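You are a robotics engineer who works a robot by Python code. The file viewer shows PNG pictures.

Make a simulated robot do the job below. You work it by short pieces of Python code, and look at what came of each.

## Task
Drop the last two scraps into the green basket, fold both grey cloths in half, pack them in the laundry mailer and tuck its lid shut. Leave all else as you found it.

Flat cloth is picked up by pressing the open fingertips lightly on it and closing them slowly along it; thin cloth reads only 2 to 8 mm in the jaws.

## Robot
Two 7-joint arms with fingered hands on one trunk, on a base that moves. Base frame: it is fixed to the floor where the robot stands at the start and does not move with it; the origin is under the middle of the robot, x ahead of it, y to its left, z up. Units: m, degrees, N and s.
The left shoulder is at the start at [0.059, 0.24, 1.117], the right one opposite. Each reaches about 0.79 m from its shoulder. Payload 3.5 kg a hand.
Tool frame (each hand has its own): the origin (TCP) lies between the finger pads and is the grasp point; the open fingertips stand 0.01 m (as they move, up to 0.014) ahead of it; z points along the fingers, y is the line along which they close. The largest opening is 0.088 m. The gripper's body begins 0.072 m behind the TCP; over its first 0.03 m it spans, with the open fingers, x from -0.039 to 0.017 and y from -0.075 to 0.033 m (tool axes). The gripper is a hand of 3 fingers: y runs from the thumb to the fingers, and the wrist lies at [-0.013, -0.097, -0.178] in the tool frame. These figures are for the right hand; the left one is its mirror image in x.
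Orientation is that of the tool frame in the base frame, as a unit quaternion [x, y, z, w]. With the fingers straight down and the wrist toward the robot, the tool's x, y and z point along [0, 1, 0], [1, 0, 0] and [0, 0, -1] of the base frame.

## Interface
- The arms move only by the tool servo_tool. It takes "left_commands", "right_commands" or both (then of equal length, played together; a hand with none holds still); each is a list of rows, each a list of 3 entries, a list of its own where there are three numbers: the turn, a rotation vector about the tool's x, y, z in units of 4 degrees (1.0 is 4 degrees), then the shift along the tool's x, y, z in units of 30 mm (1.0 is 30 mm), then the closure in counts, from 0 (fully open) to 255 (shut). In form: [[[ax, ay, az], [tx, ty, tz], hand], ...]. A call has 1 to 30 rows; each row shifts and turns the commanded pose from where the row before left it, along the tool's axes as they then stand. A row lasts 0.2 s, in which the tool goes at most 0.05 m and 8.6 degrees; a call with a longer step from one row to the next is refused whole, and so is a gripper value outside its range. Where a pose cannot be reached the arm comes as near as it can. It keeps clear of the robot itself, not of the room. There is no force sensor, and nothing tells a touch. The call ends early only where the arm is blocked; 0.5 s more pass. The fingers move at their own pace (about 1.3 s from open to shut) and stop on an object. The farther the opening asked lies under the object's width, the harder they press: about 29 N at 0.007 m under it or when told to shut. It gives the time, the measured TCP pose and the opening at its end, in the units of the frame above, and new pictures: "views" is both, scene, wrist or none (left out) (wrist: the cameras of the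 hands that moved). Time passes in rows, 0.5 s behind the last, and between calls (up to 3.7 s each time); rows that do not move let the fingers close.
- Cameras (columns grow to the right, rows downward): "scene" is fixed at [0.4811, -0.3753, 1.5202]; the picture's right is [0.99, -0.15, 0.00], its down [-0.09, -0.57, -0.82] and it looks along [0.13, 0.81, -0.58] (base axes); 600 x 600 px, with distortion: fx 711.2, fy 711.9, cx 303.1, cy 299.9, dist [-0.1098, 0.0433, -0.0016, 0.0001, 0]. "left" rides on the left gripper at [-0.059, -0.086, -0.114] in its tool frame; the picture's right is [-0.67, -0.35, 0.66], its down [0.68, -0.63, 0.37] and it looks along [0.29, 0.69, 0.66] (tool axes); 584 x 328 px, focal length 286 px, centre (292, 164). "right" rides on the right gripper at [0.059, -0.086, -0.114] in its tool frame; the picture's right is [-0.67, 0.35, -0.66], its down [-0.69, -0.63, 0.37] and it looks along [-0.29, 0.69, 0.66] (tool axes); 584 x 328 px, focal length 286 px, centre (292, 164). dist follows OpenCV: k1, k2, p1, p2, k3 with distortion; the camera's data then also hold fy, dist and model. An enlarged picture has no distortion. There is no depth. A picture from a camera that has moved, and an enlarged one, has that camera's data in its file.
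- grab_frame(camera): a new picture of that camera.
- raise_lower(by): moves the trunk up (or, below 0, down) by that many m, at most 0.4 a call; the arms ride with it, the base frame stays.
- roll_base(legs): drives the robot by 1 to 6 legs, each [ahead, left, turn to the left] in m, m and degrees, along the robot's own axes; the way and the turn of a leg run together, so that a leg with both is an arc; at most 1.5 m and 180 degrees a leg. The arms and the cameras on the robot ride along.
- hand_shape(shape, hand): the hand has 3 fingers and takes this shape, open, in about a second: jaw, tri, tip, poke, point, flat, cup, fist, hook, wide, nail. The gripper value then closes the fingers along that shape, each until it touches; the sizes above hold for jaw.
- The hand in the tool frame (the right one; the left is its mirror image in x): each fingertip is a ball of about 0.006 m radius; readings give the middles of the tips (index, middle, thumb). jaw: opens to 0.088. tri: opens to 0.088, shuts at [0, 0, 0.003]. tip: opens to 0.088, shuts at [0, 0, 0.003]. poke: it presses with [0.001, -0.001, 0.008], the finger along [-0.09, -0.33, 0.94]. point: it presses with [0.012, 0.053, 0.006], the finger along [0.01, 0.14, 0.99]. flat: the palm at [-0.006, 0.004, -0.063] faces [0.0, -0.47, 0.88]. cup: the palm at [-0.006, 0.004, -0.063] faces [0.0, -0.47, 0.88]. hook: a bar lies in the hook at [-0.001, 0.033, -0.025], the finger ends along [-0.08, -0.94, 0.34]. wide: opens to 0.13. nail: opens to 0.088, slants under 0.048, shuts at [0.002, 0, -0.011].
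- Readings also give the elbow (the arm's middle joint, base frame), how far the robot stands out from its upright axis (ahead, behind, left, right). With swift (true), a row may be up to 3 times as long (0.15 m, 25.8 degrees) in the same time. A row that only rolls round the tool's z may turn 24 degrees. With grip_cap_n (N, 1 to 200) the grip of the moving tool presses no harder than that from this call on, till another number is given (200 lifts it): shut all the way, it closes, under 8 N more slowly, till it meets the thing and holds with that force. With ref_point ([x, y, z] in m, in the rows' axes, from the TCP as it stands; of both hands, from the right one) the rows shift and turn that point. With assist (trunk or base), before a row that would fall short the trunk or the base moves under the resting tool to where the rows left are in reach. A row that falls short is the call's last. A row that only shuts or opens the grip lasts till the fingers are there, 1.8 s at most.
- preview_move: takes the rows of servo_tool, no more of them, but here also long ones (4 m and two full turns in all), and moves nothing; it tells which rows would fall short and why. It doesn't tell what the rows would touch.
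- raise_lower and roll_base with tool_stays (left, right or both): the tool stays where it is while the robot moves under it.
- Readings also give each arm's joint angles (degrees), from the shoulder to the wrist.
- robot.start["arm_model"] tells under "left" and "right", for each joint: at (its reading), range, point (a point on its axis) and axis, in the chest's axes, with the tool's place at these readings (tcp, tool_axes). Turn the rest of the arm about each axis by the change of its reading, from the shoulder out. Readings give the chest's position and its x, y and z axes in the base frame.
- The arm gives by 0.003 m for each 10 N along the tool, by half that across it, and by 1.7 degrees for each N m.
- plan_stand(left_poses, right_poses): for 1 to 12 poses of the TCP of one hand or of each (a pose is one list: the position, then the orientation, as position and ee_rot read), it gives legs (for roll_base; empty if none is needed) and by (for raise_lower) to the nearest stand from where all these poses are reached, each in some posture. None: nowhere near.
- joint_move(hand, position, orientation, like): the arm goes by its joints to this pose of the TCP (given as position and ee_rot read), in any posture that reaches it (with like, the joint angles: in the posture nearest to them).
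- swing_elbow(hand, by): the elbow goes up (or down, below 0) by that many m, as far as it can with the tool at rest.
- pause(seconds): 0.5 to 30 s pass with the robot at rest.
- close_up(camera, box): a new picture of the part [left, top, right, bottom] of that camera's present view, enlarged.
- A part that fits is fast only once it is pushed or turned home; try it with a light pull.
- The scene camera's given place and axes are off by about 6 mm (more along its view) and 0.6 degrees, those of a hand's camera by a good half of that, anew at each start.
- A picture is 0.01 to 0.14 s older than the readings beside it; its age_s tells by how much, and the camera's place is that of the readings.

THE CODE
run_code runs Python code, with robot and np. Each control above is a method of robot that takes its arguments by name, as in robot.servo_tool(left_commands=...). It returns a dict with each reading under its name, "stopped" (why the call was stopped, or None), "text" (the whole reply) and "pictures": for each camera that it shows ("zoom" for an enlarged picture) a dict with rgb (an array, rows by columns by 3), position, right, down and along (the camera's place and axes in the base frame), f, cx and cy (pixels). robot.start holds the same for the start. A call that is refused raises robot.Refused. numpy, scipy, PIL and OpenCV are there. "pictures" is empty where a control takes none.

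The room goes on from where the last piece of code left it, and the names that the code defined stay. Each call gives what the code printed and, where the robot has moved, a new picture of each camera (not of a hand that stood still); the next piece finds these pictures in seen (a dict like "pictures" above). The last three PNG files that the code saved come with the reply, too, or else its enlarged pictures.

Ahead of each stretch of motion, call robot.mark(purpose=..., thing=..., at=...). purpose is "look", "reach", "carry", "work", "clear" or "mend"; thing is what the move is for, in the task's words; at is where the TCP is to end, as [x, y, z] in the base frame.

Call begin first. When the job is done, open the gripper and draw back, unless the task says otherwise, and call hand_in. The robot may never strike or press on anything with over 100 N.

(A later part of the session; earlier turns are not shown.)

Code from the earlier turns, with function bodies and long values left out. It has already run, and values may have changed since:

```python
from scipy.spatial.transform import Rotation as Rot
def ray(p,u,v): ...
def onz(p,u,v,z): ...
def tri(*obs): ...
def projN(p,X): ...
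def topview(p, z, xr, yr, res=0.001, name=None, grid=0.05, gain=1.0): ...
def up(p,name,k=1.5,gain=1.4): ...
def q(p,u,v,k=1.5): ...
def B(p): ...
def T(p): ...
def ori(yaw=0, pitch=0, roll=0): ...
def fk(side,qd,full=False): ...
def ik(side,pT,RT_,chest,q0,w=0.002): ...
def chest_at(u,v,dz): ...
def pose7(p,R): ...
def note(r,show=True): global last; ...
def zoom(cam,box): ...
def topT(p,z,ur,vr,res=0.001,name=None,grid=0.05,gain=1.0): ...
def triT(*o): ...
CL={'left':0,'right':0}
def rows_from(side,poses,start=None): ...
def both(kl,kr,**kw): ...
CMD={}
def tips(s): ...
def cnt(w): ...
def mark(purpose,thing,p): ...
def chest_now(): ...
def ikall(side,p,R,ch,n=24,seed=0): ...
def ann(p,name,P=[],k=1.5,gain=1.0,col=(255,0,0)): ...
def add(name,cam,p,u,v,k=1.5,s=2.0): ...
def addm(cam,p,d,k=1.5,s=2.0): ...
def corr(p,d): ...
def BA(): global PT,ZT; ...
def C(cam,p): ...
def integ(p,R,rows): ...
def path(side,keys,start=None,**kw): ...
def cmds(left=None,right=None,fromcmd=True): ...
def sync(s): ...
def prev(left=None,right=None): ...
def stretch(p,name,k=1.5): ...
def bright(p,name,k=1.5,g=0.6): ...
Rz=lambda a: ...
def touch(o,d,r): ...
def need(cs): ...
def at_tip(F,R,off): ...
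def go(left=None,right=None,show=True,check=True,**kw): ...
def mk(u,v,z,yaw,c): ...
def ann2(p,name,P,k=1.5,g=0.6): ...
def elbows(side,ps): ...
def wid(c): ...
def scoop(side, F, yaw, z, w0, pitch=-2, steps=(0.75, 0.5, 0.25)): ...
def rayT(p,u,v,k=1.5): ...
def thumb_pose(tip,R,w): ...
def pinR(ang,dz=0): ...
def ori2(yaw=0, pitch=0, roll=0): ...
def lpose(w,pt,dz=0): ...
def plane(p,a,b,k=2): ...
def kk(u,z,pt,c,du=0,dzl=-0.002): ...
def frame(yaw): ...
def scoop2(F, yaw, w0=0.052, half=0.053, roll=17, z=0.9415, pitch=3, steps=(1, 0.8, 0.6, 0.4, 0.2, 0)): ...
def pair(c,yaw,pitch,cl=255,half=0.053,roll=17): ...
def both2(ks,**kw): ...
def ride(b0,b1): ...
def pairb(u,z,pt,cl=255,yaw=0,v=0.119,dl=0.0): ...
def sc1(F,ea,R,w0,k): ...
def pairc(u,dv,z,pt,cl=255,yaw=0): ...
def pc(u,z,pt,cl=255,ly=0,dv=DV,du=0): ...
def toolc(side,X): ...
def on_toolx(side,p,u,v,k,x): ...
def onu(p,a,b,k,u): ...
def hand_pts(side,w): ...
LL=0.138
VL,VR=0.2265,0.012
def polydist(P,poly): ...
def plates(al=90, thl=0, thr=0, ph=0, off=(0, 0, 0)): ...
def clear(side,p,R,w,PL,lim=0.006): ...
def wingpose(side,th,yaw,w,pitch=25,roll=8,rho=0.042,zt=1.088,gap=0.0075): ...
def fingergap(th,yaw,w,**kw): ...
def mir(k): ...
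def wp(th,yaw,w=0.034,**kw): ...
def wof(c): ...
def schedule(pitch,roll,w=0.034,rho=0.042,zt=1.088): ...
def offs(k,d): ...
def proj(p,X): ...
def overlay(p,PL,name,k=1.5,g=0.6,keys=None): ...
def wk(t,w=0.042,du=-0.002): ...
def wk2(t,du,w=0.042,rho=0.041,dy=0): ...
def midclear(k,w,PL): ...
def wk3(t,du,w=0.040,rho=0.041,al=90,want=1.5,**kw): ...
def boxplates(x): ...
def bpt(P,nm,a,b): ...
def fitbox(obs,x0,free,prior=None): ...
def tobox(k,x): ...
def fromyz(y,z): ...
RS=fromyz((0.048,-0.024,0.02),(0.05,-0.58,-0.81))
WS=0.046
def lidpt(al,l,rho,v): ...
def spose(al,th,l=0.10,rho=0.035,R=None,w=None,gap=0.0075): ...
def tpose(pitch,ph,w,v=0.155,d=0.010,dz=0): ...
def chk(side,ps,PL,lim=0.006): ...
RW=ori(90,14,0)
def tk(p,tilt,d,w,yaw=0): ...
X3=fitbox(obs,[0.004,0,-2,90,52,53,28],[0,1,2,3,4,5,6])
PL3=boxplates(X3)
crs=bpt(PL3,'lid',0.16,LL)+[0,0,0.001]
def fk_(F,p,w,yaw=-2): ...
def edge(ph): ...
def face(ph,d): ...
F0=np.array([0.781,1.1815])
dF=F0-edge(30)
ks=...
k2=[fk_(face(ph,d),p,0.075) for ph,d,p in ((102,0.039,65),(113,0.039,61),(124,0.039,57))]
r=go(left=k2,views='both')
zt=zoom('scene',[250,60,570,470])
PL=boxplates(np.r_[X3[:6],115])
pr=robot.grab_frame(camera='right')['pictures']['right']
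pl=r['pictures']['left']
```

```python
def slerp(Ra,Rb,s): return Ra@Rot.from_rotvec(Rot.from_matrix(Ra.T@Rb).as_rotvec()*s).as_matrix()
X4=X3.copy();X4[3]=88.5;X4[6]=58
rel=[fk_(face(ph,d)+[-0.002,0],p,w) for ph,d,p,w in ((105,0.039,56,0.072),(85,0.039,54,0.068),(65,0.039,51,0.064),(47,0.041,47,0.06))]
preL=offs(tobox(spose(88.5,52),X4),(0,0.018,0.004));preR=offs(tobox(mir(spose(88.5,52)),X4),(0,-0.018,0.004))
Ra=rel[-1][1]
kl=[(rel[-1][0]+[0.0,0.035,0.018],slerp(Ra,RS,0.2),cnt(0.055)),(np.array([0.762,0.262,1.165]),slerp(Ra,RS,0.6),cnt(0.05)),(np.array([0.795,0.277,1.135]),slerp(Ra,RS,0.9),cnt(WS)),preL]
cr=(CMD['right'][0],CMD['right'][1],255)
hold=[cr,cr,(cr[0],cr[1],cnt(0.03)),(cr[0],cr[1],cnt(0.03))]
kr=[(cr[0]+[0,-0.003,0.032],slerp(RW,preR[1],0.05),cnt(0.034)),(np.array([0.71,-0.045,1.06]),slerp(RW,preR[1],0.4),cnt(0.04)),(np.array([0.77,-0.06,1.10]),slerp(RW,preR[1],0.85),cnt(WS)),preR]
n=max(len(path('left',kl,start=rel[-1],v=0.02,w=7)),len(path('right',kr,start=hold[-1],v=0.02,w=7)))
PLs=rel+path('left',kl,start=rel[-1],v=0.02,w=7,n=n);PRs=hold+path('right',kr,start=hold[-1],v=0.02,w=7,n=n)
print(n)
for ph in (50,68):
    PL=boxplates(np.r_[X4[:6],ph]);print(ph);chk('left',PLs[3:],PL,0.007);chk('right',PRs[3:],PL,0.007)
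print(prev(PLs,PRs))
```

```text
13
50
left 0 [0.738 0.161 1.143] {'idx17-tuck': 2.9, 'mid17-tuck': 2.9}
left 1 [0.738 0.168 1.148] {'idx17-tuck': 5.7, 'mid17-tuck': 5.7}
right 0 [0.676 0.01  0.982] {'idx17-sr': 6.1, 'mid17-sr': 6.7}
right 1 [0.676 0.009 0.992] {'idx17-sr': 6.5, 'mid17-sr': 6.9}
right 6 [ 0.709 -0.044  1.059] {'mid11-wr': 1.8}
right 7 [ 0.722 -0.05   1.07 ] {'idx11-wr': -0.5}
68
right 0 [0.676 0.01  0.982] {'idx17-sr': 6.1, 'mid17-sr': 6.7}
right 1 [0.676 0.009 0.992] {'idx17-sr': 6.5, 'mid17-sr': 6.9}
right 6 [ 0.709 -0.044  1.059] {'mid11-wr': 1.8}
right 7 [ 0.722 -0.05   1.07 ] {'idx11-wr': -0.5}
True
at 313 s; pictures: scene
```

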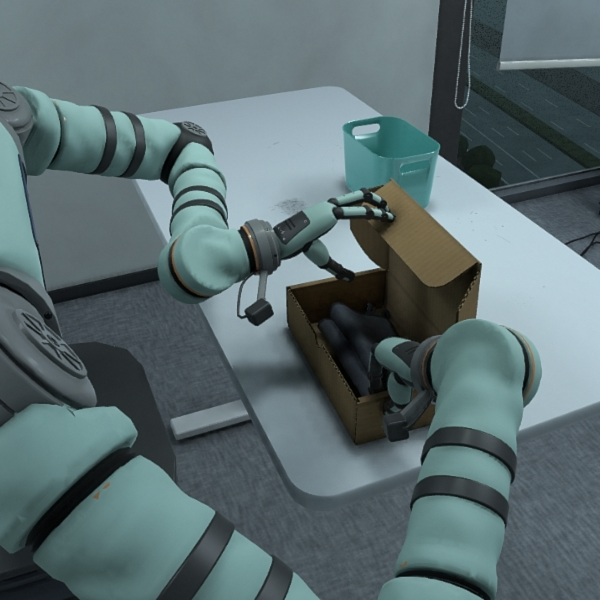

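```python
kr=[(cr[0]+[0,-0.003,0.032],slerp(RW,preR[1],0.05),cnt(0.034)),(np.array([0.70,-0.058,1.055]),slerp(RW,preR[1],0.4),cnt(0.04)),(np.array([0.765,-0.068,1.095]),slerp(RW,preR[1],0.85),cnt(WS)),preR]
n=max(len(path('left',kl,start=rel[-1],v=0.02,w=7)),len(path('right',kr,start=hold[-1],v=0.02,w=7)))
PLs=rel+path('left',kl,start=rel[-1],v=0.02,w=7,n=n);PRs=hold+path('right',kr,start=hold[-1],v=0.02,w=7,n=n)
PL=boxplates(X4);chk('right',PRs[6:],PL,0.008)
mark('reach','mailer lid wings',preL[0])
r=go(PLs,PRs,views='both',grip_cap_n=200)
zt=zoom('scene',[250,100,570,470]);overlay(zt,PL,'a.png',keys=['lid','wl','wr','tuck','front','sr2'])
pr=r['pictures']['right'];overlay(pr,PL,'right.png',1.8)
pl=r['pictures']['left'];overlay(pl,PL,'left.png',1.8)
```

```text
left p [0.7975 0.2634 1.1114] ypr [-41.1  23.5 -27.8] w 0.0454 err [-0.5  0.7 -0.4] 0.3 q [63.3, 74.3, -57.3, 106.3, 117.1, -30.0, 15.2] el [0.5  0.6  1.22] 
   tips [[0.8183, 0.2445, 1.1212], [0.8259, 0.2543, 1.1149], [0.7732, 0.2756, 1.0992]]
right p [ 0.7857 -0.0229  1.1106] ypr [35.4 23.3 27.7] w 0.0445 err [ 0.2 -2.2 -1.2] 0.3 q [43.7, 60.7, -27.8, 111.6, 92.9, -51.4, 40.9] el [ 0.49 -0.35  1.13] 
   tips [[0.8072, -0.0068, 1.1197], [0.8149, -0.0161, 1.1145], [0.7608, -0.0324, 1.0991]]
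at 318 s; pictures: scene, right, left, a.png, right.png, left.png
```

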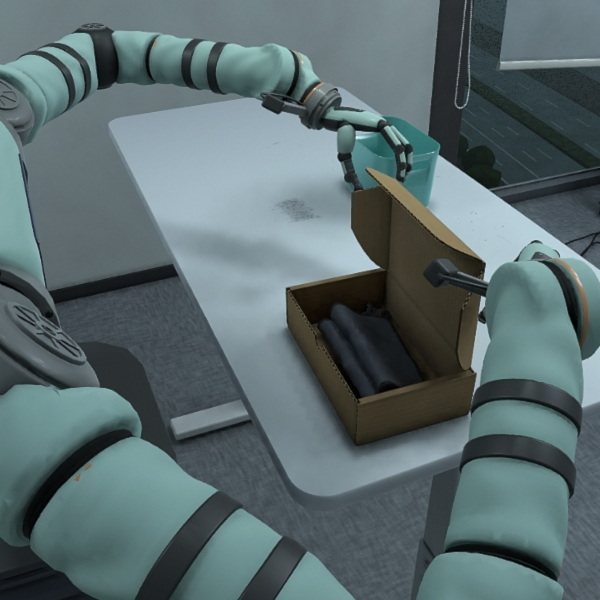

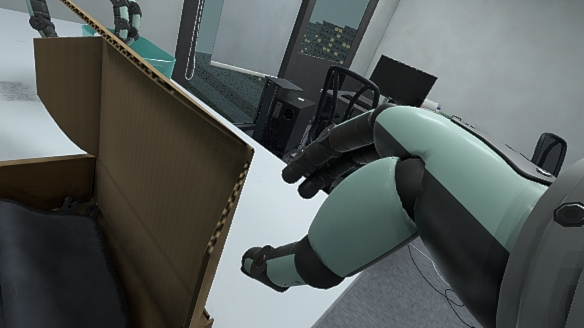

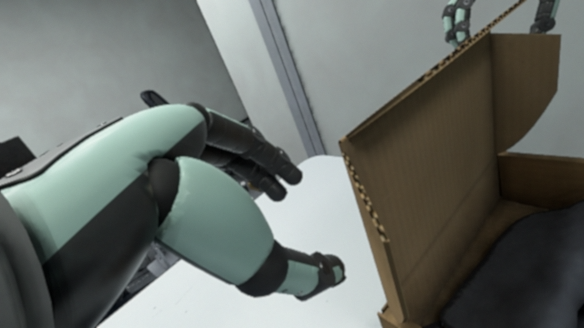

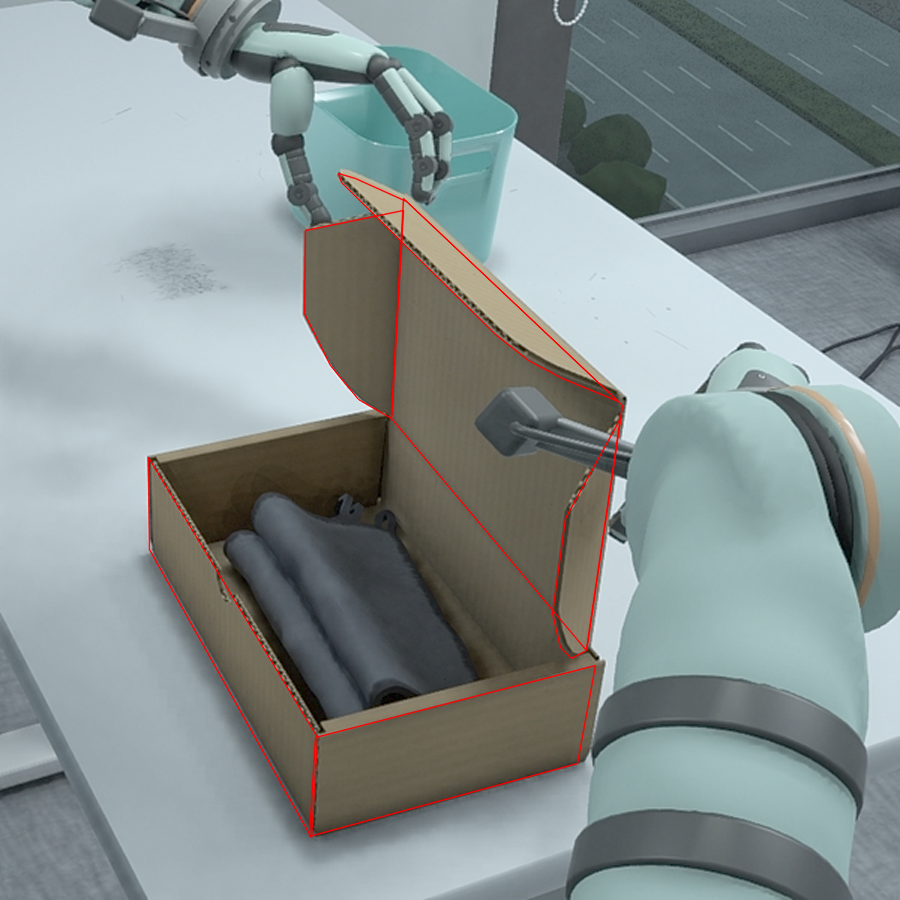

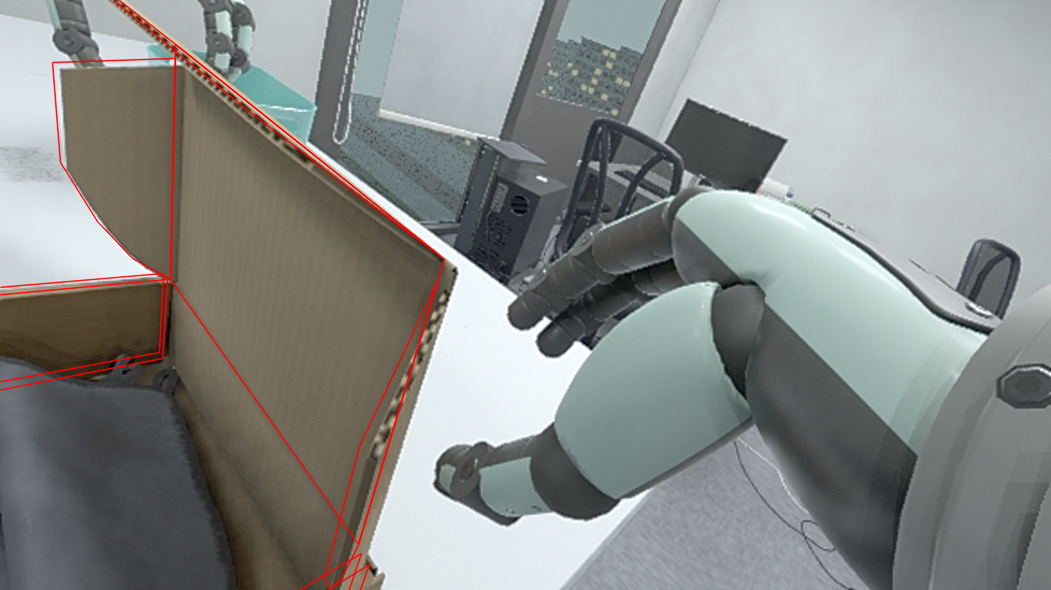

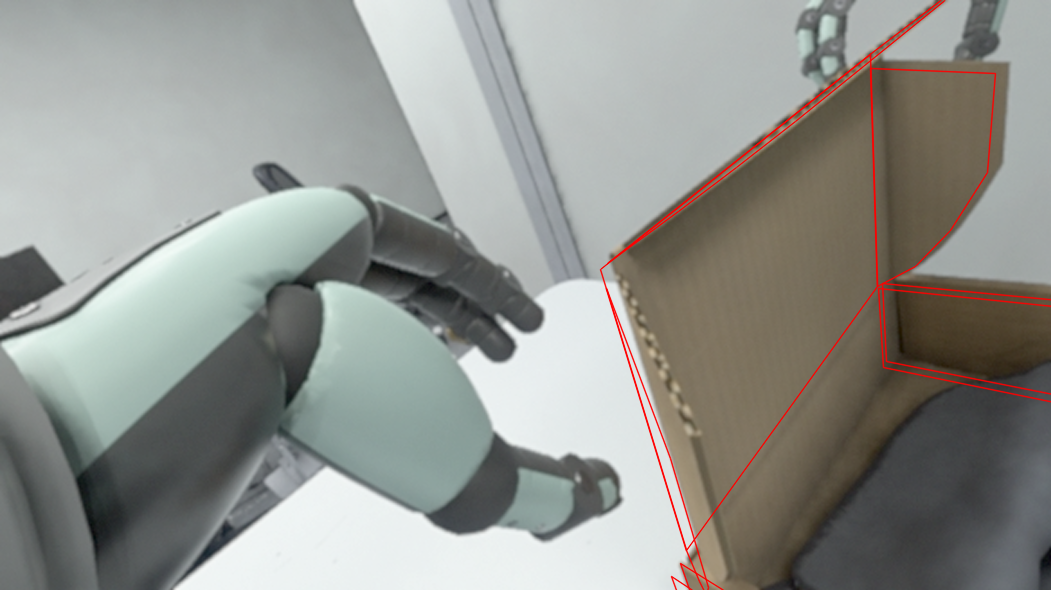

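```python
obs=[(pl,615,256,1.8,'lid',VL,LL),(pl,694,433,1.8,'wl',0.053,0.1115),(pl,727,578,1.8,'wl',0.053,0.06),(pl,1009,64,1.8,'wr',0.053,0.1115),(pl,1002,162,1.8,'wr',0.053,0.06),(pl,888,281,1.8,'lid',VR,0),
(pr,455,267,1.8,'lid',VR,LL),(pr,376,457,1.8,'wr',0.053,0.1115),(pr,62,69,1.8,'wl',0.053,0.1115),(pr,68,170,1.8,'wl',0.053,0.06),(pr,176,283,1.8,'lid',VL,0),(pr,186,67,1.8,'wl',0,0.131),
(zt,149,458,1.5,'front',0.24,0.065),(zt,320,733,1.5,'front',0.003,0.065),(zt,315,836,1.5,'front',0.003,0),(zt,390,415,1.5,'lid',VL,0),(zt,305,228,1.5,'wl',0.053,0.1115),(zt,304,313,1.5,'wl',0.053,0.06),(zt,568,508,1.5,'wr',0.053,0.1115),(zt,624,399,1.5,'lid',VR,LL)]
X5=fitbox(obs,X4,[0,1,2,3,4,5]);X5h=fitbox(obs[:12],X4,[0,1,2,3,4,5])
PL=boxplates(X5h);overlay(zt,PL,'a.png');overlay(pr,PL,'right.png',1.8);overlay(pl,PL,'left.png',1.8)
```

```text
x [0.0018, 0.001, -3.7373, 89.5058, 54.4948, 53.7864, 58.0] 
res mm [[-3.1, 1.1], [-2.1, 0.4], [-1.3, -3.6], [-3.1, 1.8], [-2.7, 2.4], [-1.1, 0.4], [-0.6, 0.4], [-2.9, 0.9], [-2.6, -1.8], [-3.2, -2.2], [-2.0, 0.2], [-1.0, -2.2], [0.5, 0.1], [-3.3, 3.8], [-3.8, 3.5], [3.1, 4.7], [3.2, 3.6], [2.2, 3.0], [-0.6, 6.3], [1.3, 5.3]]
x [0.0018, -0.0012, -4.1671, 89.0066, 54.1559, 52.0225, 58.0] 
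res mm [[-1.2, -0.2], [-1.2, -0.9], [-0.9, -5.5], [-1.0, 0.9], [-1.1, 1.3], [0.7, -0.9], [-0.3, 1.9], [-1.8, 3.9], [-1.5, -0.6], [-1.4, -0.9], [0.1, 1.5], [-0.2, -1.4]]
at 318 s; pictures: a.png, right.png, left.png
```

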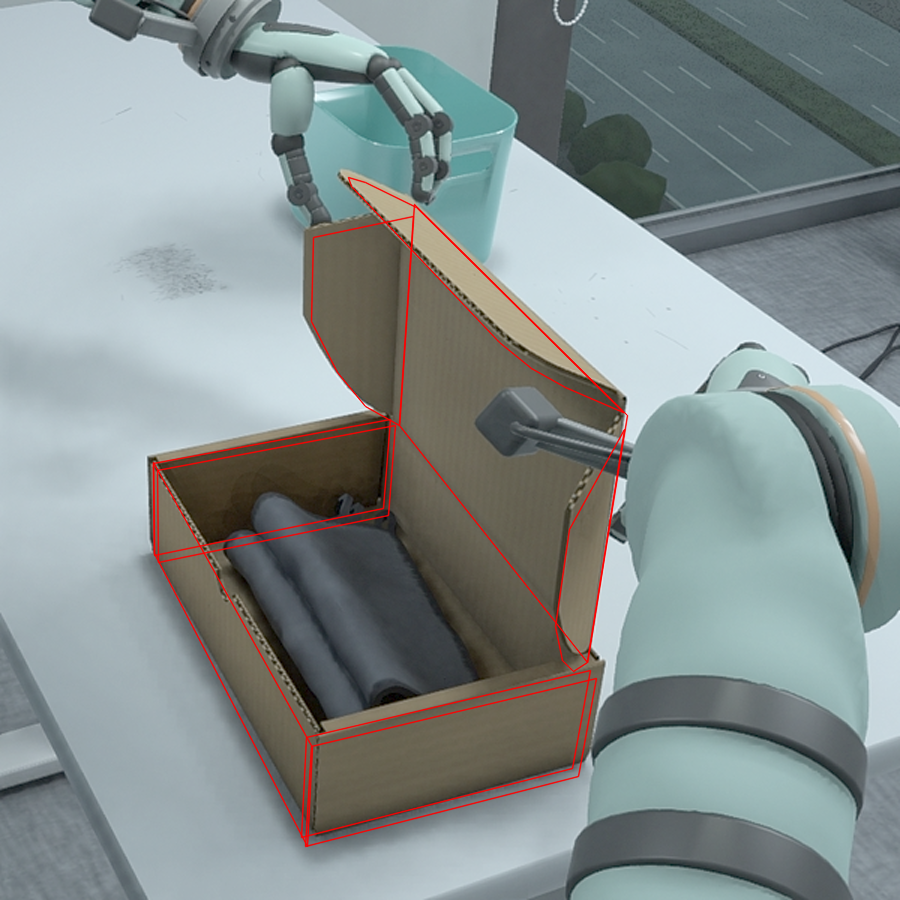

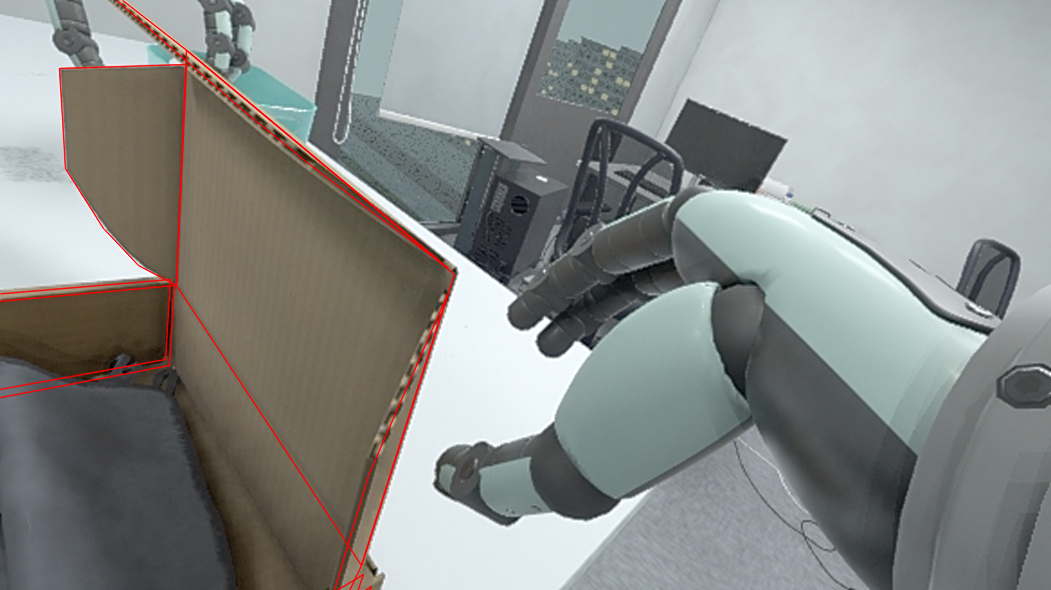

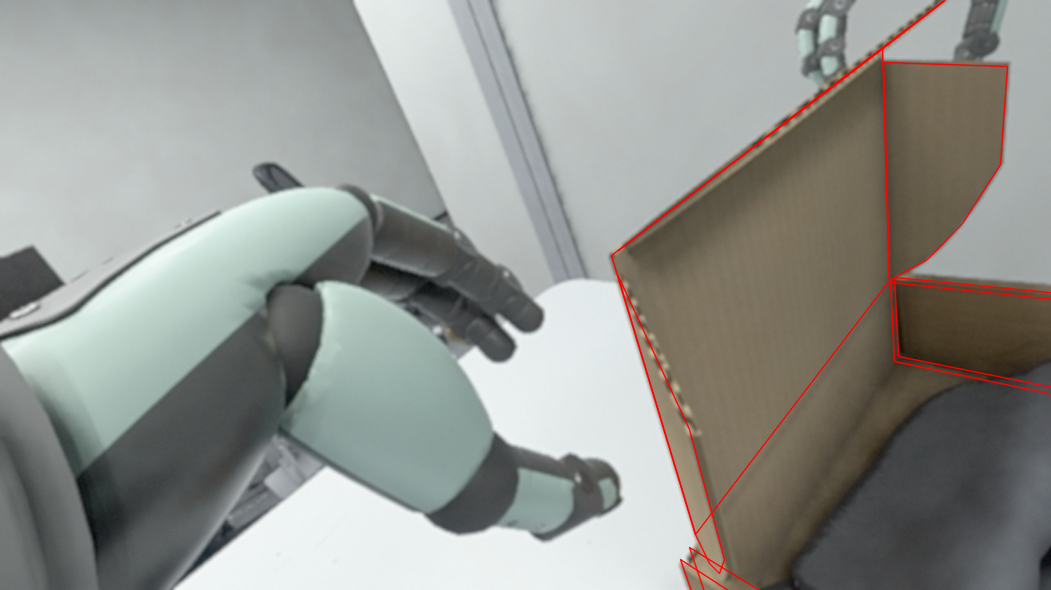

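```python
X5=np.array([0.0018,0.0,-4.0,89.2,54,53,58])
def sp2(al,th,rho=0.035,l=0.10,w=None):
    k=spose(al,th,l=l,rho=rho,w=w);return offs(tobox(k,X5),(0,0,0)),offs(tobox(mir(k),X5),(0,0.0012,0.0005))
S=[(89,40,0.040,0.101),(89,53,0.040,0.10),(89,65,0.0388,0.10),(89,77,0.0375,0.10),(88,89,0.036,0.10),(86,99,0.035,0.10),(81,100,0.035,0.0995),(75.5,100,0.035,0.099),(70,100,0.035,0.099)]
P=[sp2(*s) for s in S]
for s,p in zip(S,P): print(s,clear('left',p[0][0],p[0][1],WS,boxplates(np.r_[X5[:3],s[0],s[1],s[1],58])))
mark('work','mailer lid',sp2(33,100)[0][0])
r=go([p[0] for p in P],[p[1] for p in P],views='both')
PL=boxplates(np.r_[X5[:3],70,98,98,58])
zt=zoom('scene',[250,100,570,470]);overlay(zt,PL,'a.png',keys=['lid','wl','wr','tuck','front','sr2'])
pr=r['pictures']['right'];overlay(pr,PL,'right.png',1.8,keys=['lid','wl','wr','tuck'])
pl=r['pictures']['left'];overlay(pl,PL,'left.png',1.8,keys=['lid','wl','wr','tuck'])
```

```text
(89, 40, 0.04, 0.101) {'thb17-wl': -0.0}
(89, 53, 0.04, 0.1) {'thb17-wl': 0.0}
(89, 65, 0.0388, 0.1) {'thb17-wl': -0.0}
(89, 77, 0.0375, 0.1) {'idx17-lid': 4.9, 'thb17-wl': -0.0}
(88, 89, 0.036, 0.1) {'idx17-lid': 4.3, 'thb17-wl': 0.0}
(86, 99, 0.035, 0.1) {'idx17-lid': 5.1, 'thb17-wl': -0.0}
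(81, 100, 0.035, 0.0995) {'thb17-wl': 0.0}
(75.5, 100, 0.035, 0.099) {'thb17-wl': 0.0}
(70, 100, 0.035, 0.099) {'thb17-wl': 0.0}
left p [0.7542 0.2153 1.0874] ypr [-42.1  23.6 -27.9] w 0.0461 err [-0.5  0.6 -1.8] 0.3 q [68.0, 73.9, -67.6, 117.2, 87.4, -20.8, 41.9] el [0.51 0.6  1.24] 
   tips [[0.7747, 0.1961, 1.0972], [0.7825, 0.2056, 1.0909], [0.7302, 0.2269, 1.0754]]
right p [0.7406 0.0212 1.0904] ypr [33.9 23.3 27.9] w 0.0453 err [-0.5  0.3  0.7] 0.1 q [40.3, 58.0, -30.3, 123.5, 75.0, -53.2, 59.2] el [ 0.48 -0.35  1.11] 
   tips [[0.7625, 0.0368, 1.0995], [0.7699, 0.0273, 1.0942], [0.7144, 0.0124, 1.0774]]
at 320 s; pictures: scene, right, left, a.png, right.png, left.png
```

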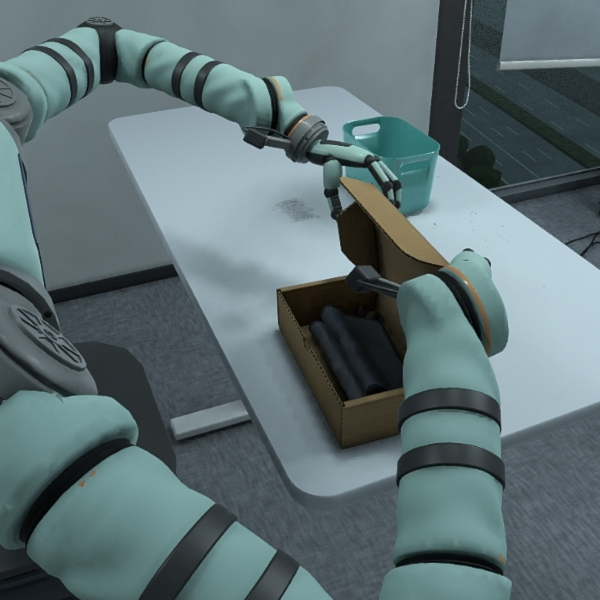

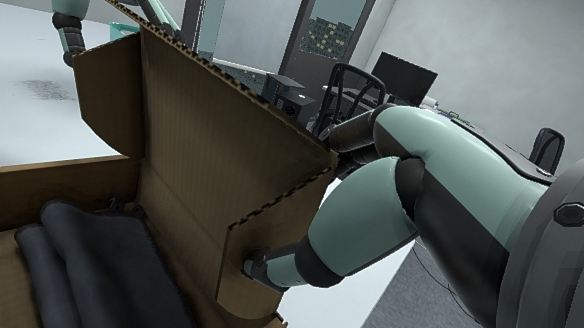

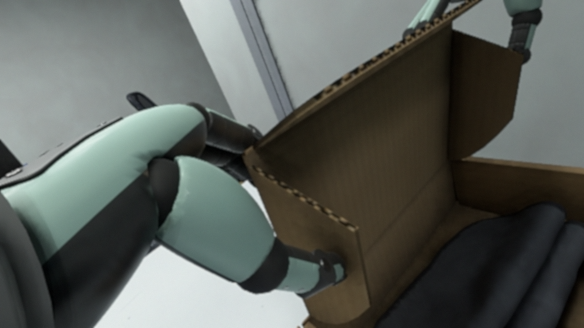

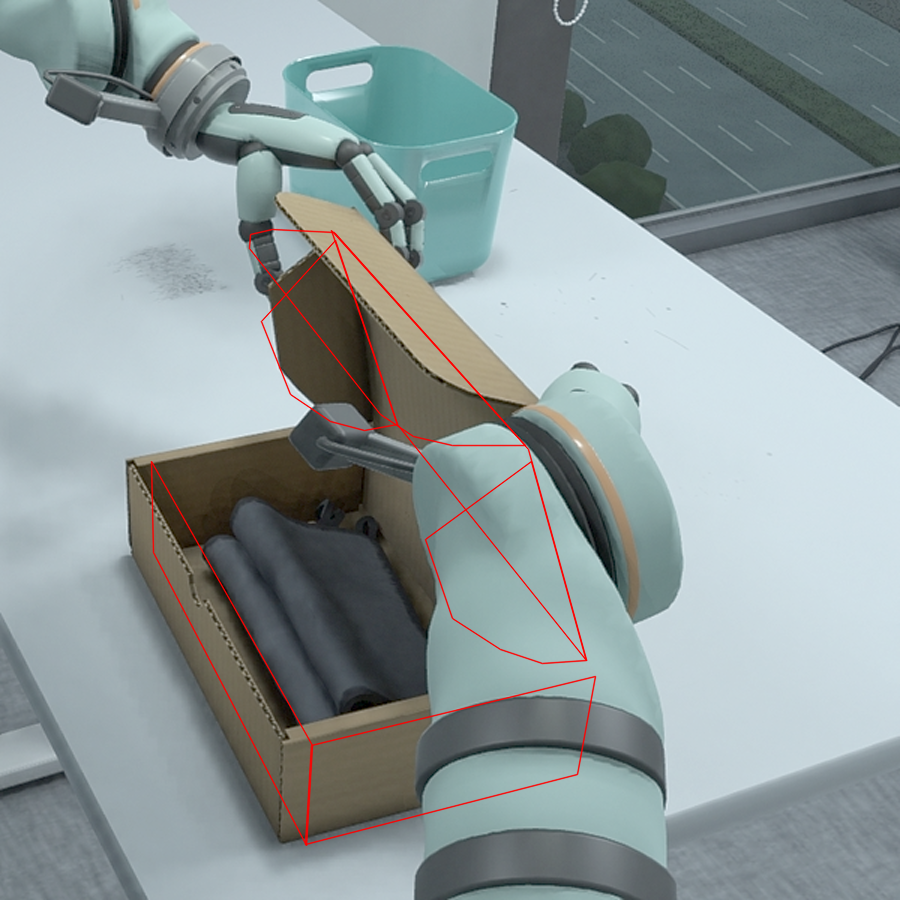

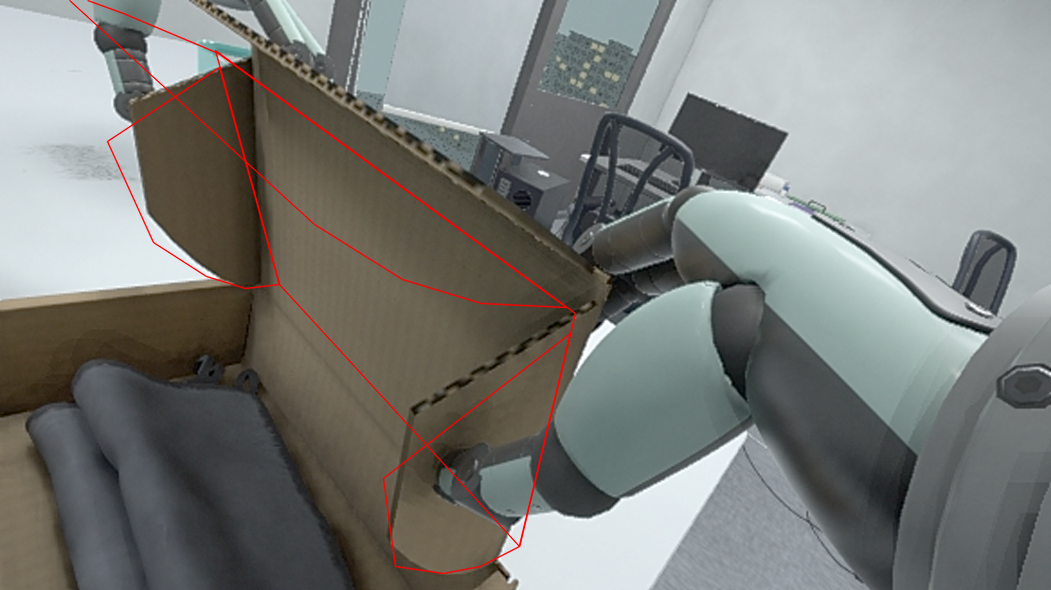

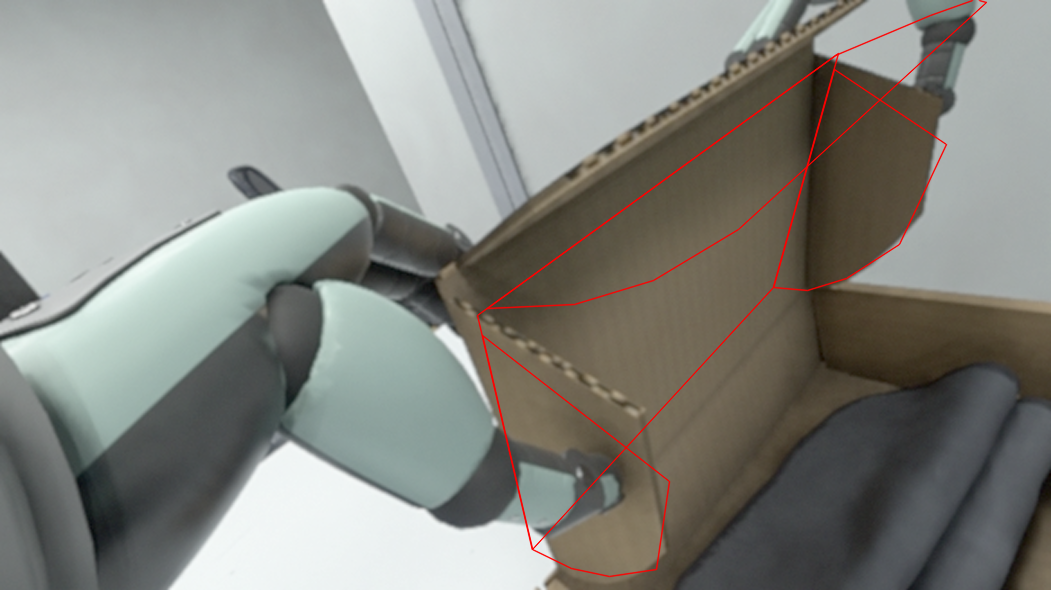

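```python
obs=[(pl,449,266,1.8,'lid',VL,LL),(pl,641,412,1.8,'wl',0.053,0.1115),(pl,665,549,1.8,'wl',0.053,0.06),(pl,941,95,1.8,'wr',0.053,0.1115),(pl,923,211,1.8,'wr',0.053,0.06),(pl,808,290,1.8,'lid',VR,0),
(pr,604,273,1.8,'lid',VR,LL),(pr,414,411,1.8,'wr',0.053,0.1115),(pr,392,539,1.8,'wr',0.053,0.06),(pr,132,101,1.8,'wl',0.053,0.1115),(pr,148,213,1.8,'wl',0.053,0.06),(pr,255,283,1.8,'lid',VL,0),(pr,252,60,1.8,'wl',0,0.131),
(zt,127,462,1.5,'front',0.24,0.065),(zt,284,741,1.5,'front',0.003,0.065),(zt,281,843,1.5,'front',0.003,0)]
X6=fitbox(obs,[-0.016,0,-4,82,98,98,58],[0,1,2,3,4,5])
PL=boxplates(X6);overlay(zt,PL,'a.png');overlay(pr,PL,'right.png',1.8);overlay(pl,PL,'left.png',1.8)
def inwing(PL):
    for s,nm in (('left','wl'),('right','wr')):
        o,e1,e2,_=PL[nm];D=tips(s)[2]-o;n=np.cross(e1,e2)
        o2,f1,f2,_=PL['lid'];n2=np.cross(f1,f2);E=tips(s)[:2]-o2
        print(s,'thumb rho,l,gap',round(D@e1,4),round(D@e2,4),round(abs(D@n),4),'fingers v,l,gap',np.c_[E@f1,E@f2,np.abs(E@n2)].round(4).tolist())
inwing(PL)
```

```text
x [-0.0143, 0.002, -4.8449, 82.7168, 100.705, 95.491, 58.0] 
res mm [[-3.7, 4.5], [-2.2, -0.2], [-1.4, -2.4], [-1.7, 3.0], [-1.6, 2.3], [-3.1, -0.0], [1.8, 2.6], [0.7, 2.6], [-1.1, 3.9], [-1.0, 1.0], [-1.4, 1.5], [-0.0, 2.6], [-0.0, -1.1], [-0.8, -0.3], [-4.8, 3.5], [-5.5, 3.7]]
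left thumb rho,l,gap 0.0419 0.086 0.0083 fingers v,l,gap [[0.1999, 0.1017, 0.0066], [0.2101, 0.0945, 0.0128]]
right thumb rho,l,gap 0.0399 0.0877 0.0041 fingers v,l,gap [[0.0401, 0.1038, 0.0082], [0.0313, 0.0975, 0.0157]]
at 320 s; pictures: a.png, right.png, left.png
```

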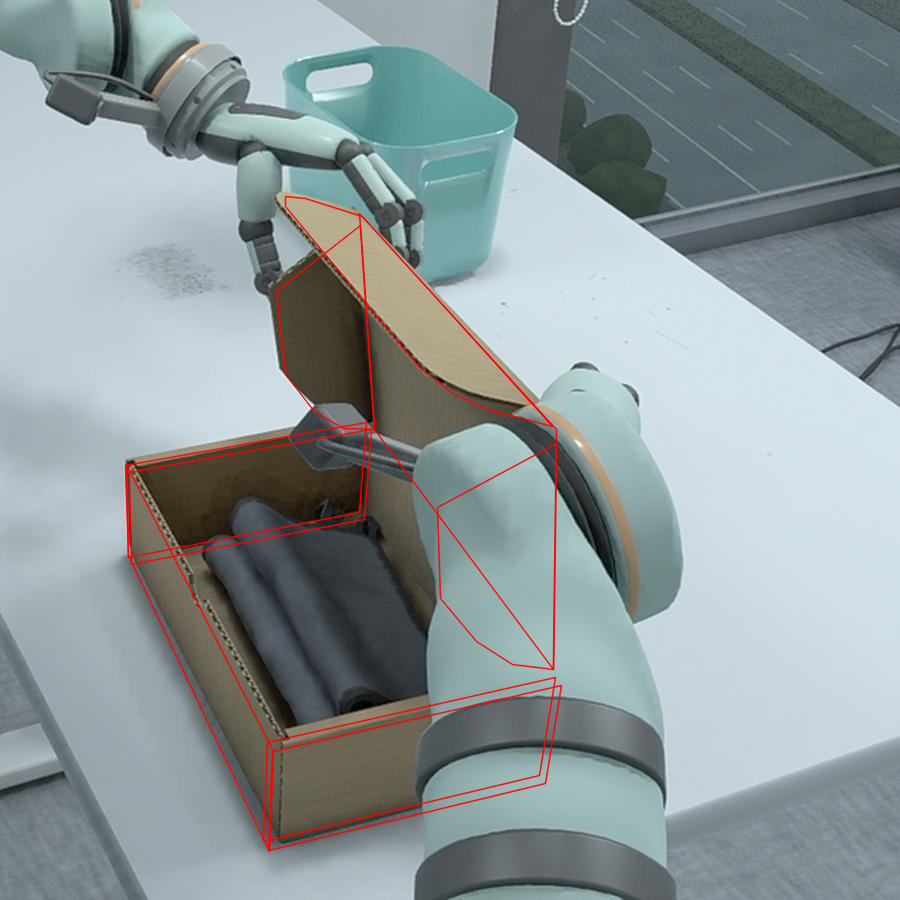

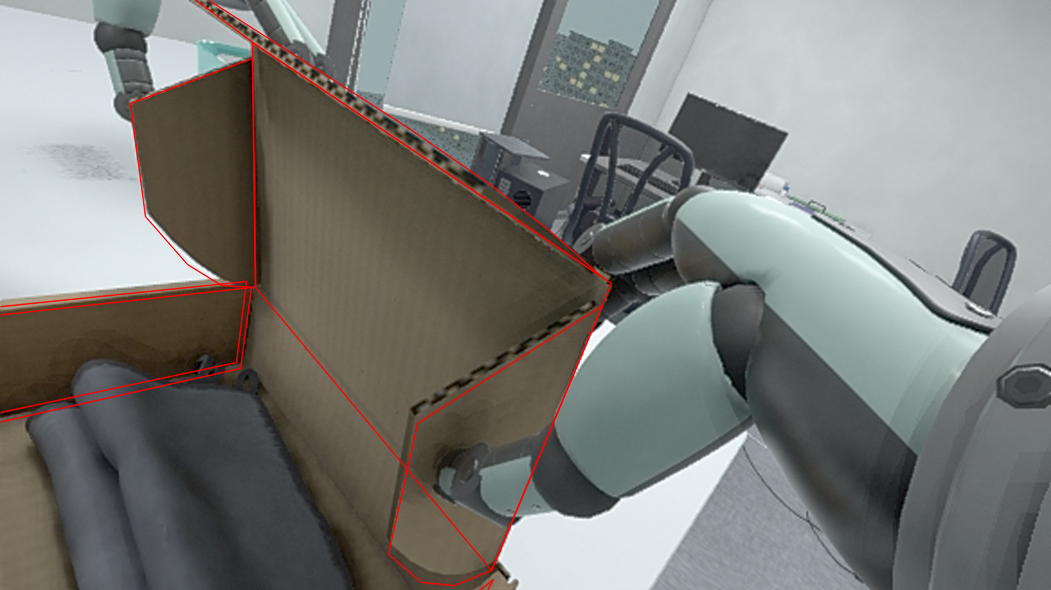

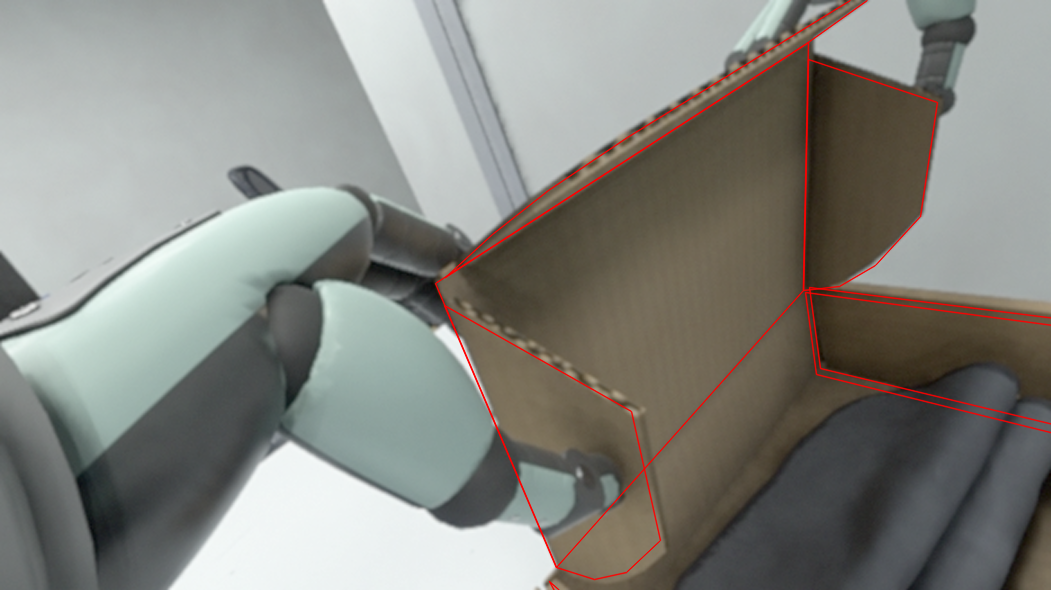

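```python
def Fpose(al,lt=0.087,rt=0.040,th=100,fl=None,fr=None,vf=0.196,d=0.014,ph=58,lift=0.0,zhint=None):
    t=np.radians(th);f=np.radians(ph);g=0.0075
    Tt=lidpt(al,lt,rt*np.sin(t)-g*np.cos(t),VL+rt*np.cos(t)+g*np.sin(t))
    if fl is None: fl=LL+d*np.cos(f)+(g+lift)*np.sin(f);fr=d*np.sin(f)-(g+lift)*np.cos(f)
    Ff=lidpt(al,fl,fr,vf);y=Ff-Tt;s=np.linalg.norm(y);y/=s
    dt=lidpt(al,np.cos(f),np.sin(f),0)-lidpt(al,0,0,0)
    nt=lidpt(al,np.sin(f),-np.cos(f),0)-lidpt(al,0,0,0)
    if zhint is None:
        x=np.cross(y,nt);x/=np.linalg.norm(x)
        if x@dt>0: x=-x
        z=np.cross(x,y)
    else: z=zhint
    R=fromyz(y,z);w=s-0.013
    return Tt-R@np.array([0,-0.007-w/2,0.003]),R,cnt(w)
for al in (83,70,55,45,36):
    k=Fpose(al);print(al,k[0].round(3),k[1].T.round(2).tolist(),round(wof(k[2]),4),clear('left',k[0],k[1],wof(k[2]),plates(al,100,100,58),0.012),(k[0]+k[1]@[0.013,-0.097,-0.178]).round(3))
```

```text
83 [0.751 0.214 1.112] [[0.89, -0.21, -0.41], [0.31, -0.39, 0.87], [-0.34, -0.9, -0.28]] 0.0659 {'idx17-tuck': -0.2, 'mid17-lid': 1.6, 'mid17-tuck': 0.0, 'thb17-wl': -0.0} [0.793 0.409 1.073]
70 [0.726 0.214 1.101] [[0.96, -0.21, -0.2], [0.11, -0.39, 0.91], [-0.27, -0.9, -0.35]] 0.0659 {'idx17-tuck': -0.2, 'mid17-lid': 1.6, 'mid17-tuck': -0.0, 'thb17-wl': -0.0} [0.775 0.409 1.072]
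55 [0.701 0.214 1.081] [[0.98, -0.21, 0.05], [-0.13, -0.39, 0.91], [-0.17, -0.9, -0.41]] 0.0659 {'idx17-tuck': -0.2, 'mid17-lid': 1.6, 'mid17-tuck': 0.0, 'thb17-wl': -0.0} [0.756 0.409 1.066]
45 [0.687 0.214 1.064] [[0.95, -0.21, 0.22], [-0.29, -0.39, 0.87], [-0.09, -0.9, -0.43]] 0.0659 {'idx17-tuck': -0.2, 'mid17-lid': 1.6, 'mid17-tuck': -0.0, 'thb17-wl': 0.0} [0.744 0.409 1.06 ]
36 [0.678 0.214 1.048] [[0.91, -0.21, 0.37], [-0.42, -0.39, 0.82], [-0.02, -0.9, -0.44]] 0.0659 {'idx17-tuck': -0.2, 'mid17-lid': 1.6, 'mid17-tuck': -0.0, 'thb17-wl': -0.0} [0.735 0.409 1.052]
at 320 s; pictures: none, as the robot has not moved
```

```python
X6=np.array([-0.0143,0.0005,-4.3,82.7,100,98,58])
def thumb_of(k): return k[0]+k[1]@np.array([0,-0.007-wof(k[2])/2,0.003])
cl=(CMD['left'][0],CMD['left'][1],CL['left']);cr=(CMD['right'][0],CMD['right'][1],CL['right'])
k0=Fpose(82.7);dL=thumb_of(cl)-thumb_of(tobox(k0,X6));dR=thumb_of(cr)-thumb_of(tobox(mir(k0),X6));print(dL.round(4),dR.round(4))
def pair(k,s=1.0): return offs(tobox(k,X6),dL*[s,1,s]),offs(tobox(mir(k),X6),dR*[s,1,s])
zA=RS[:,2];zB=k0[1][:,2]
T1=[]
for i,(fl,fr,vf) in enumerate(((0.108,-0.0135,0.2055),(0.119,-0.0145,0.205),(0.130,-0.015,0.204),(0.141,-0.0135,0.202),(0.151,-0.009,0.20),(0.157,-0.001,0.198),(0.156,0.005,0.196))):
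    s=(i+1)/7;T1.append(Fpose(82.7,fl=fl,fr=fr,vf=vf,zhint=zA*(1-s)+zB*s))
T1.append(k0)
prevk=spose(70,100)
for k in T1:
    print(k[0].round(3),round(wof(k[2]),4),round(np.degrees(Rot.from_matrix(prevk[1].T@k[1]).magnitude()),1),clear('left',k[0],k[1],wof(k[2]),plates(82.7,100,100,58),0.008));prevk=k
AL=[77,71,65,59,53,47,41,36]
D1=[Fpose(a) for a in AL]
PP=[pair(k) for k in T1+D1]
print(prev([p[0] for p in PP],[p[1] for p in PP]))
```

```text
[-0.0004  0.0016 -0.0003] [0.0006 0.001  0.0002]
[0.763 0.218 1.093] 0.0489 9.1 {'idx17-lid': 3.7, 'thb17-wl': -0.0}
[0.763 0.218 1.098] 0.0545 11.1 {'idx17-lid': 4.3, 'thb17-wl': -0.0}
[0.762 0.218 1.103] 0.061 10.7 {'idx17-lid': 4.3, 'idx17-tuck': 5.4, 'thb17-wl': -0.0}
[0.761 0.217 1.108] 0.0675 10.6 {'idx17-lid': 4.1, 'idx17-tuck': 4.1, 'thb17-wl': -0.0}
[0.759 0.216 1.113] 0.0724 10.2 {'thb17-wl': -0.0}
[0.754 0.215 1.115] 0.0735 9.2 {'thb17-wl': -0.0}
[0.752 0.214 1.114] 0.0706 6.0 {'idx17-tuck': 4.9, 'mid17-lid': 6.0, 'mid17-tuck': 5.1, 'thb17-wl': -0.0}
[0.751 0.214 1.112] 0.0659 1.4 {'idx17-tuck': -0.2, 'mid17-lid': 1.6, 'mid17-tuck': -0.0, 'thb17-wl': -0.0}
True
at 320 s; pictures: scene
```

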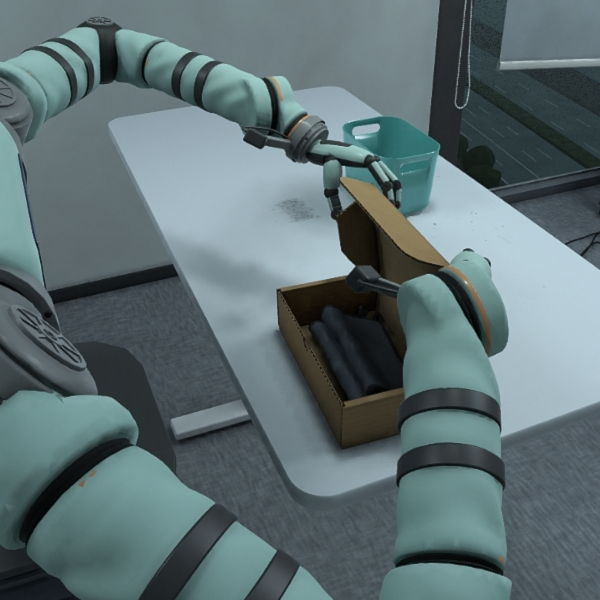

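```python
VF=0.187
k0=Fpose(82.7,vf=VF);zB=k0[1][:,2];print(wof(k0[2]))
T1=[]
for i,(fl,fr,vf) in enumerate(((0.108,-0.0135,0.2055),(0.119,-0.0145,0.205),(0.130,-0.015,0.205),(0.141,-0.0135,0.205),(0.150,-0.008,0.2035),(0.155,-0.001,0.201),(0.1555,0.005,0.196))):
    s=(i+1)/8;T1.append(Fpose(82.7,fl=fl,fr=fr,vf=vf,zhint=zA*(1-s)+zB*s))
T1.append(k0)
print([round(wof(k[2]),4) for k in T1])
cs=np.minimum.accumulate([max(k[2],k0[2]) for k in T1]);T1=[(k[0],k[1],c) for k,c in zip(T1,cs)]
PP=[pair(k) for k in T1]
a=both([p[0] for p in PP],[p[1] for p in PP],v=0.012,w=7);print(len(a['left']))
PL=boxplates(X6)
for s in ('left','right'):
    print(s,[thumb_of(k).round(4).tolist() for k in a[s][::2]]);chk(s,a[s],{n:PL[n] for n in ('lid','tuck')},0.003)
D1=[pair(Fpose(x,vf=VF)) for x in AL]
print(prev(a['left']+[p[0] for p in D1],a['right']+[p[1] for p in D1]))
```

```text
0.0698683662699576
[np.float64(0.0489), np.float64(0.0545), np.float64(0.0607), np.float64(0.0666), np.float64(0.07), np.float64(0.0709), np.float64(0.0702), np.float64(0.0699)]
12
left [[0.7307, 0.2276, 1.0762], [0.7306, 0.2273, 1.0763], [0.7306, 0.2273, 1.0763], [0.7308, 0.2274, 1.0765], [0.7307, 0.2272, 1.0769], [0.7303, 0.2275, 1.0766]]
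left 0 [0.755 0.216 1.09 ] {'idx17-lid': 1.8}
left 5 [0.754 0.217 1.107] {'idx17-lid': 3.0, 'idx17-tuck': 3.0}
left 10 [0.743 0.211 1.113] {'idx17-tuck': 1.3, 'mid17-tuck': 1.8}
left 11 [0.743 0.209 1.112] {'idx17-tuck': -0.8, 'mid17-lid': 1.4, 'mid17-tuck': -0.5}
right [[0.7155, 0.0115, 1.0767], [0.7154, 0.0118, 1.0768], [0.7155, 0.0118, 1.0768], [0.7156, 0.0116, 1.077], [0.7156, 0.0119, 1.0774], [0.7153, 0.0116, 1.0771]]
right 0 [0.741 0.02  1.091] {'idx17-lid': 2.7}
right 10 [0.73  0.026 1.114] {'idx17-tuck': 2.3, 'mid17-tuck': 2.7}
right 11 [0.73  0.028 1.113] {'idx17-tuck': 0.1, 'mid17-lid': 1.7, 'mid17-tuck': 0.4}
True
at 320 s; pictures: scene
```

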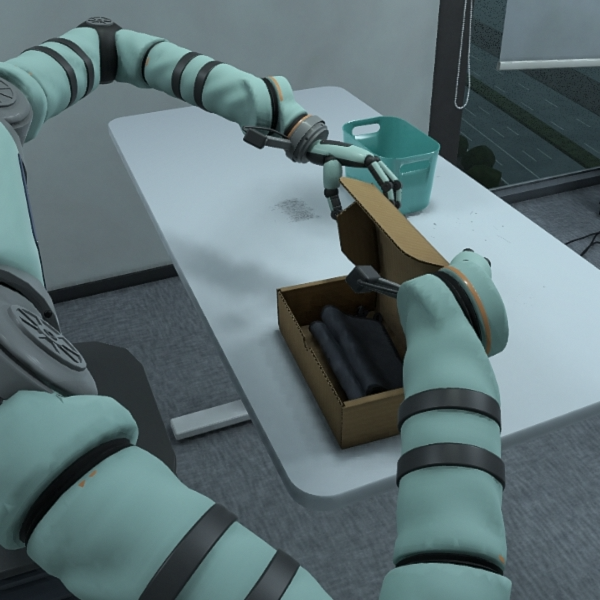

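```python
mark('work','mailer lid',D1[-1][0][0])
r=go(**a,views='both')
PL=boxplates(X6)
zt=zoom('scene',[250,100,570,470]);overlay(zt,PL,'a.png',keys=['lid','wl','wr','tuck','front','sr2'])
pr=r['pictures']['right'];overlay(pr,PL,'right.png',1.8,keys=['lid','wl','wr','tuck','sl','sr'])
pl=r['pictures']['left'];overlay(pl,PL,'left.png',1.8,keys=['lid','wl','wr','tuck','sl','sr'])
inwing(PL)
```

```text
left p [0.741  0.2097 1.1112] ypr [-104.7   65.1  -24.2] w 0.0712 err [-1.5  1.  -0.9] 0.2 q [40.2, 26.4, -8.7, 77.5, 160.2, -97.8, -17.5] el [0.52 0.46 1.03] 
   tips [[0.7453, 0.1873, 1.1439], [0.7585, 0.1852, 1.1398], [0.7288, 0.2279, 1.0767]]
right p [0.7296 0.027  1.1105] ypr [96.  65.1 24.5] w 0.072 err [-0.4 -1.5 -2.1] 0.2 q [33.8, 28.6, -9.0, 88.5, 152.5, -83.5, -21.1] el [ 0.49 -0.24  1.01] 
   tips [[0.737, 0.0493, 1.1454], [0.7509, 0.05, 1.1395], [0.7151, 0.0102, 1.0748]]
left thumb rho,l,gap 0.042 0.0874 0.01 fingers v,l,gap [[0.1899, 0.1515, 0.0152], [0.1887, 0.1458, 0.0025]]
right thumb rho,l,gap 0.0401 0.0851 0.0067 fingers v,l,gap [[0.0516, 0.1528, 0.0129], [0.0533, 0.1452, 0.0]]
at 323 s; pictures: scene, right, left, a.png, right.png, left.png
```

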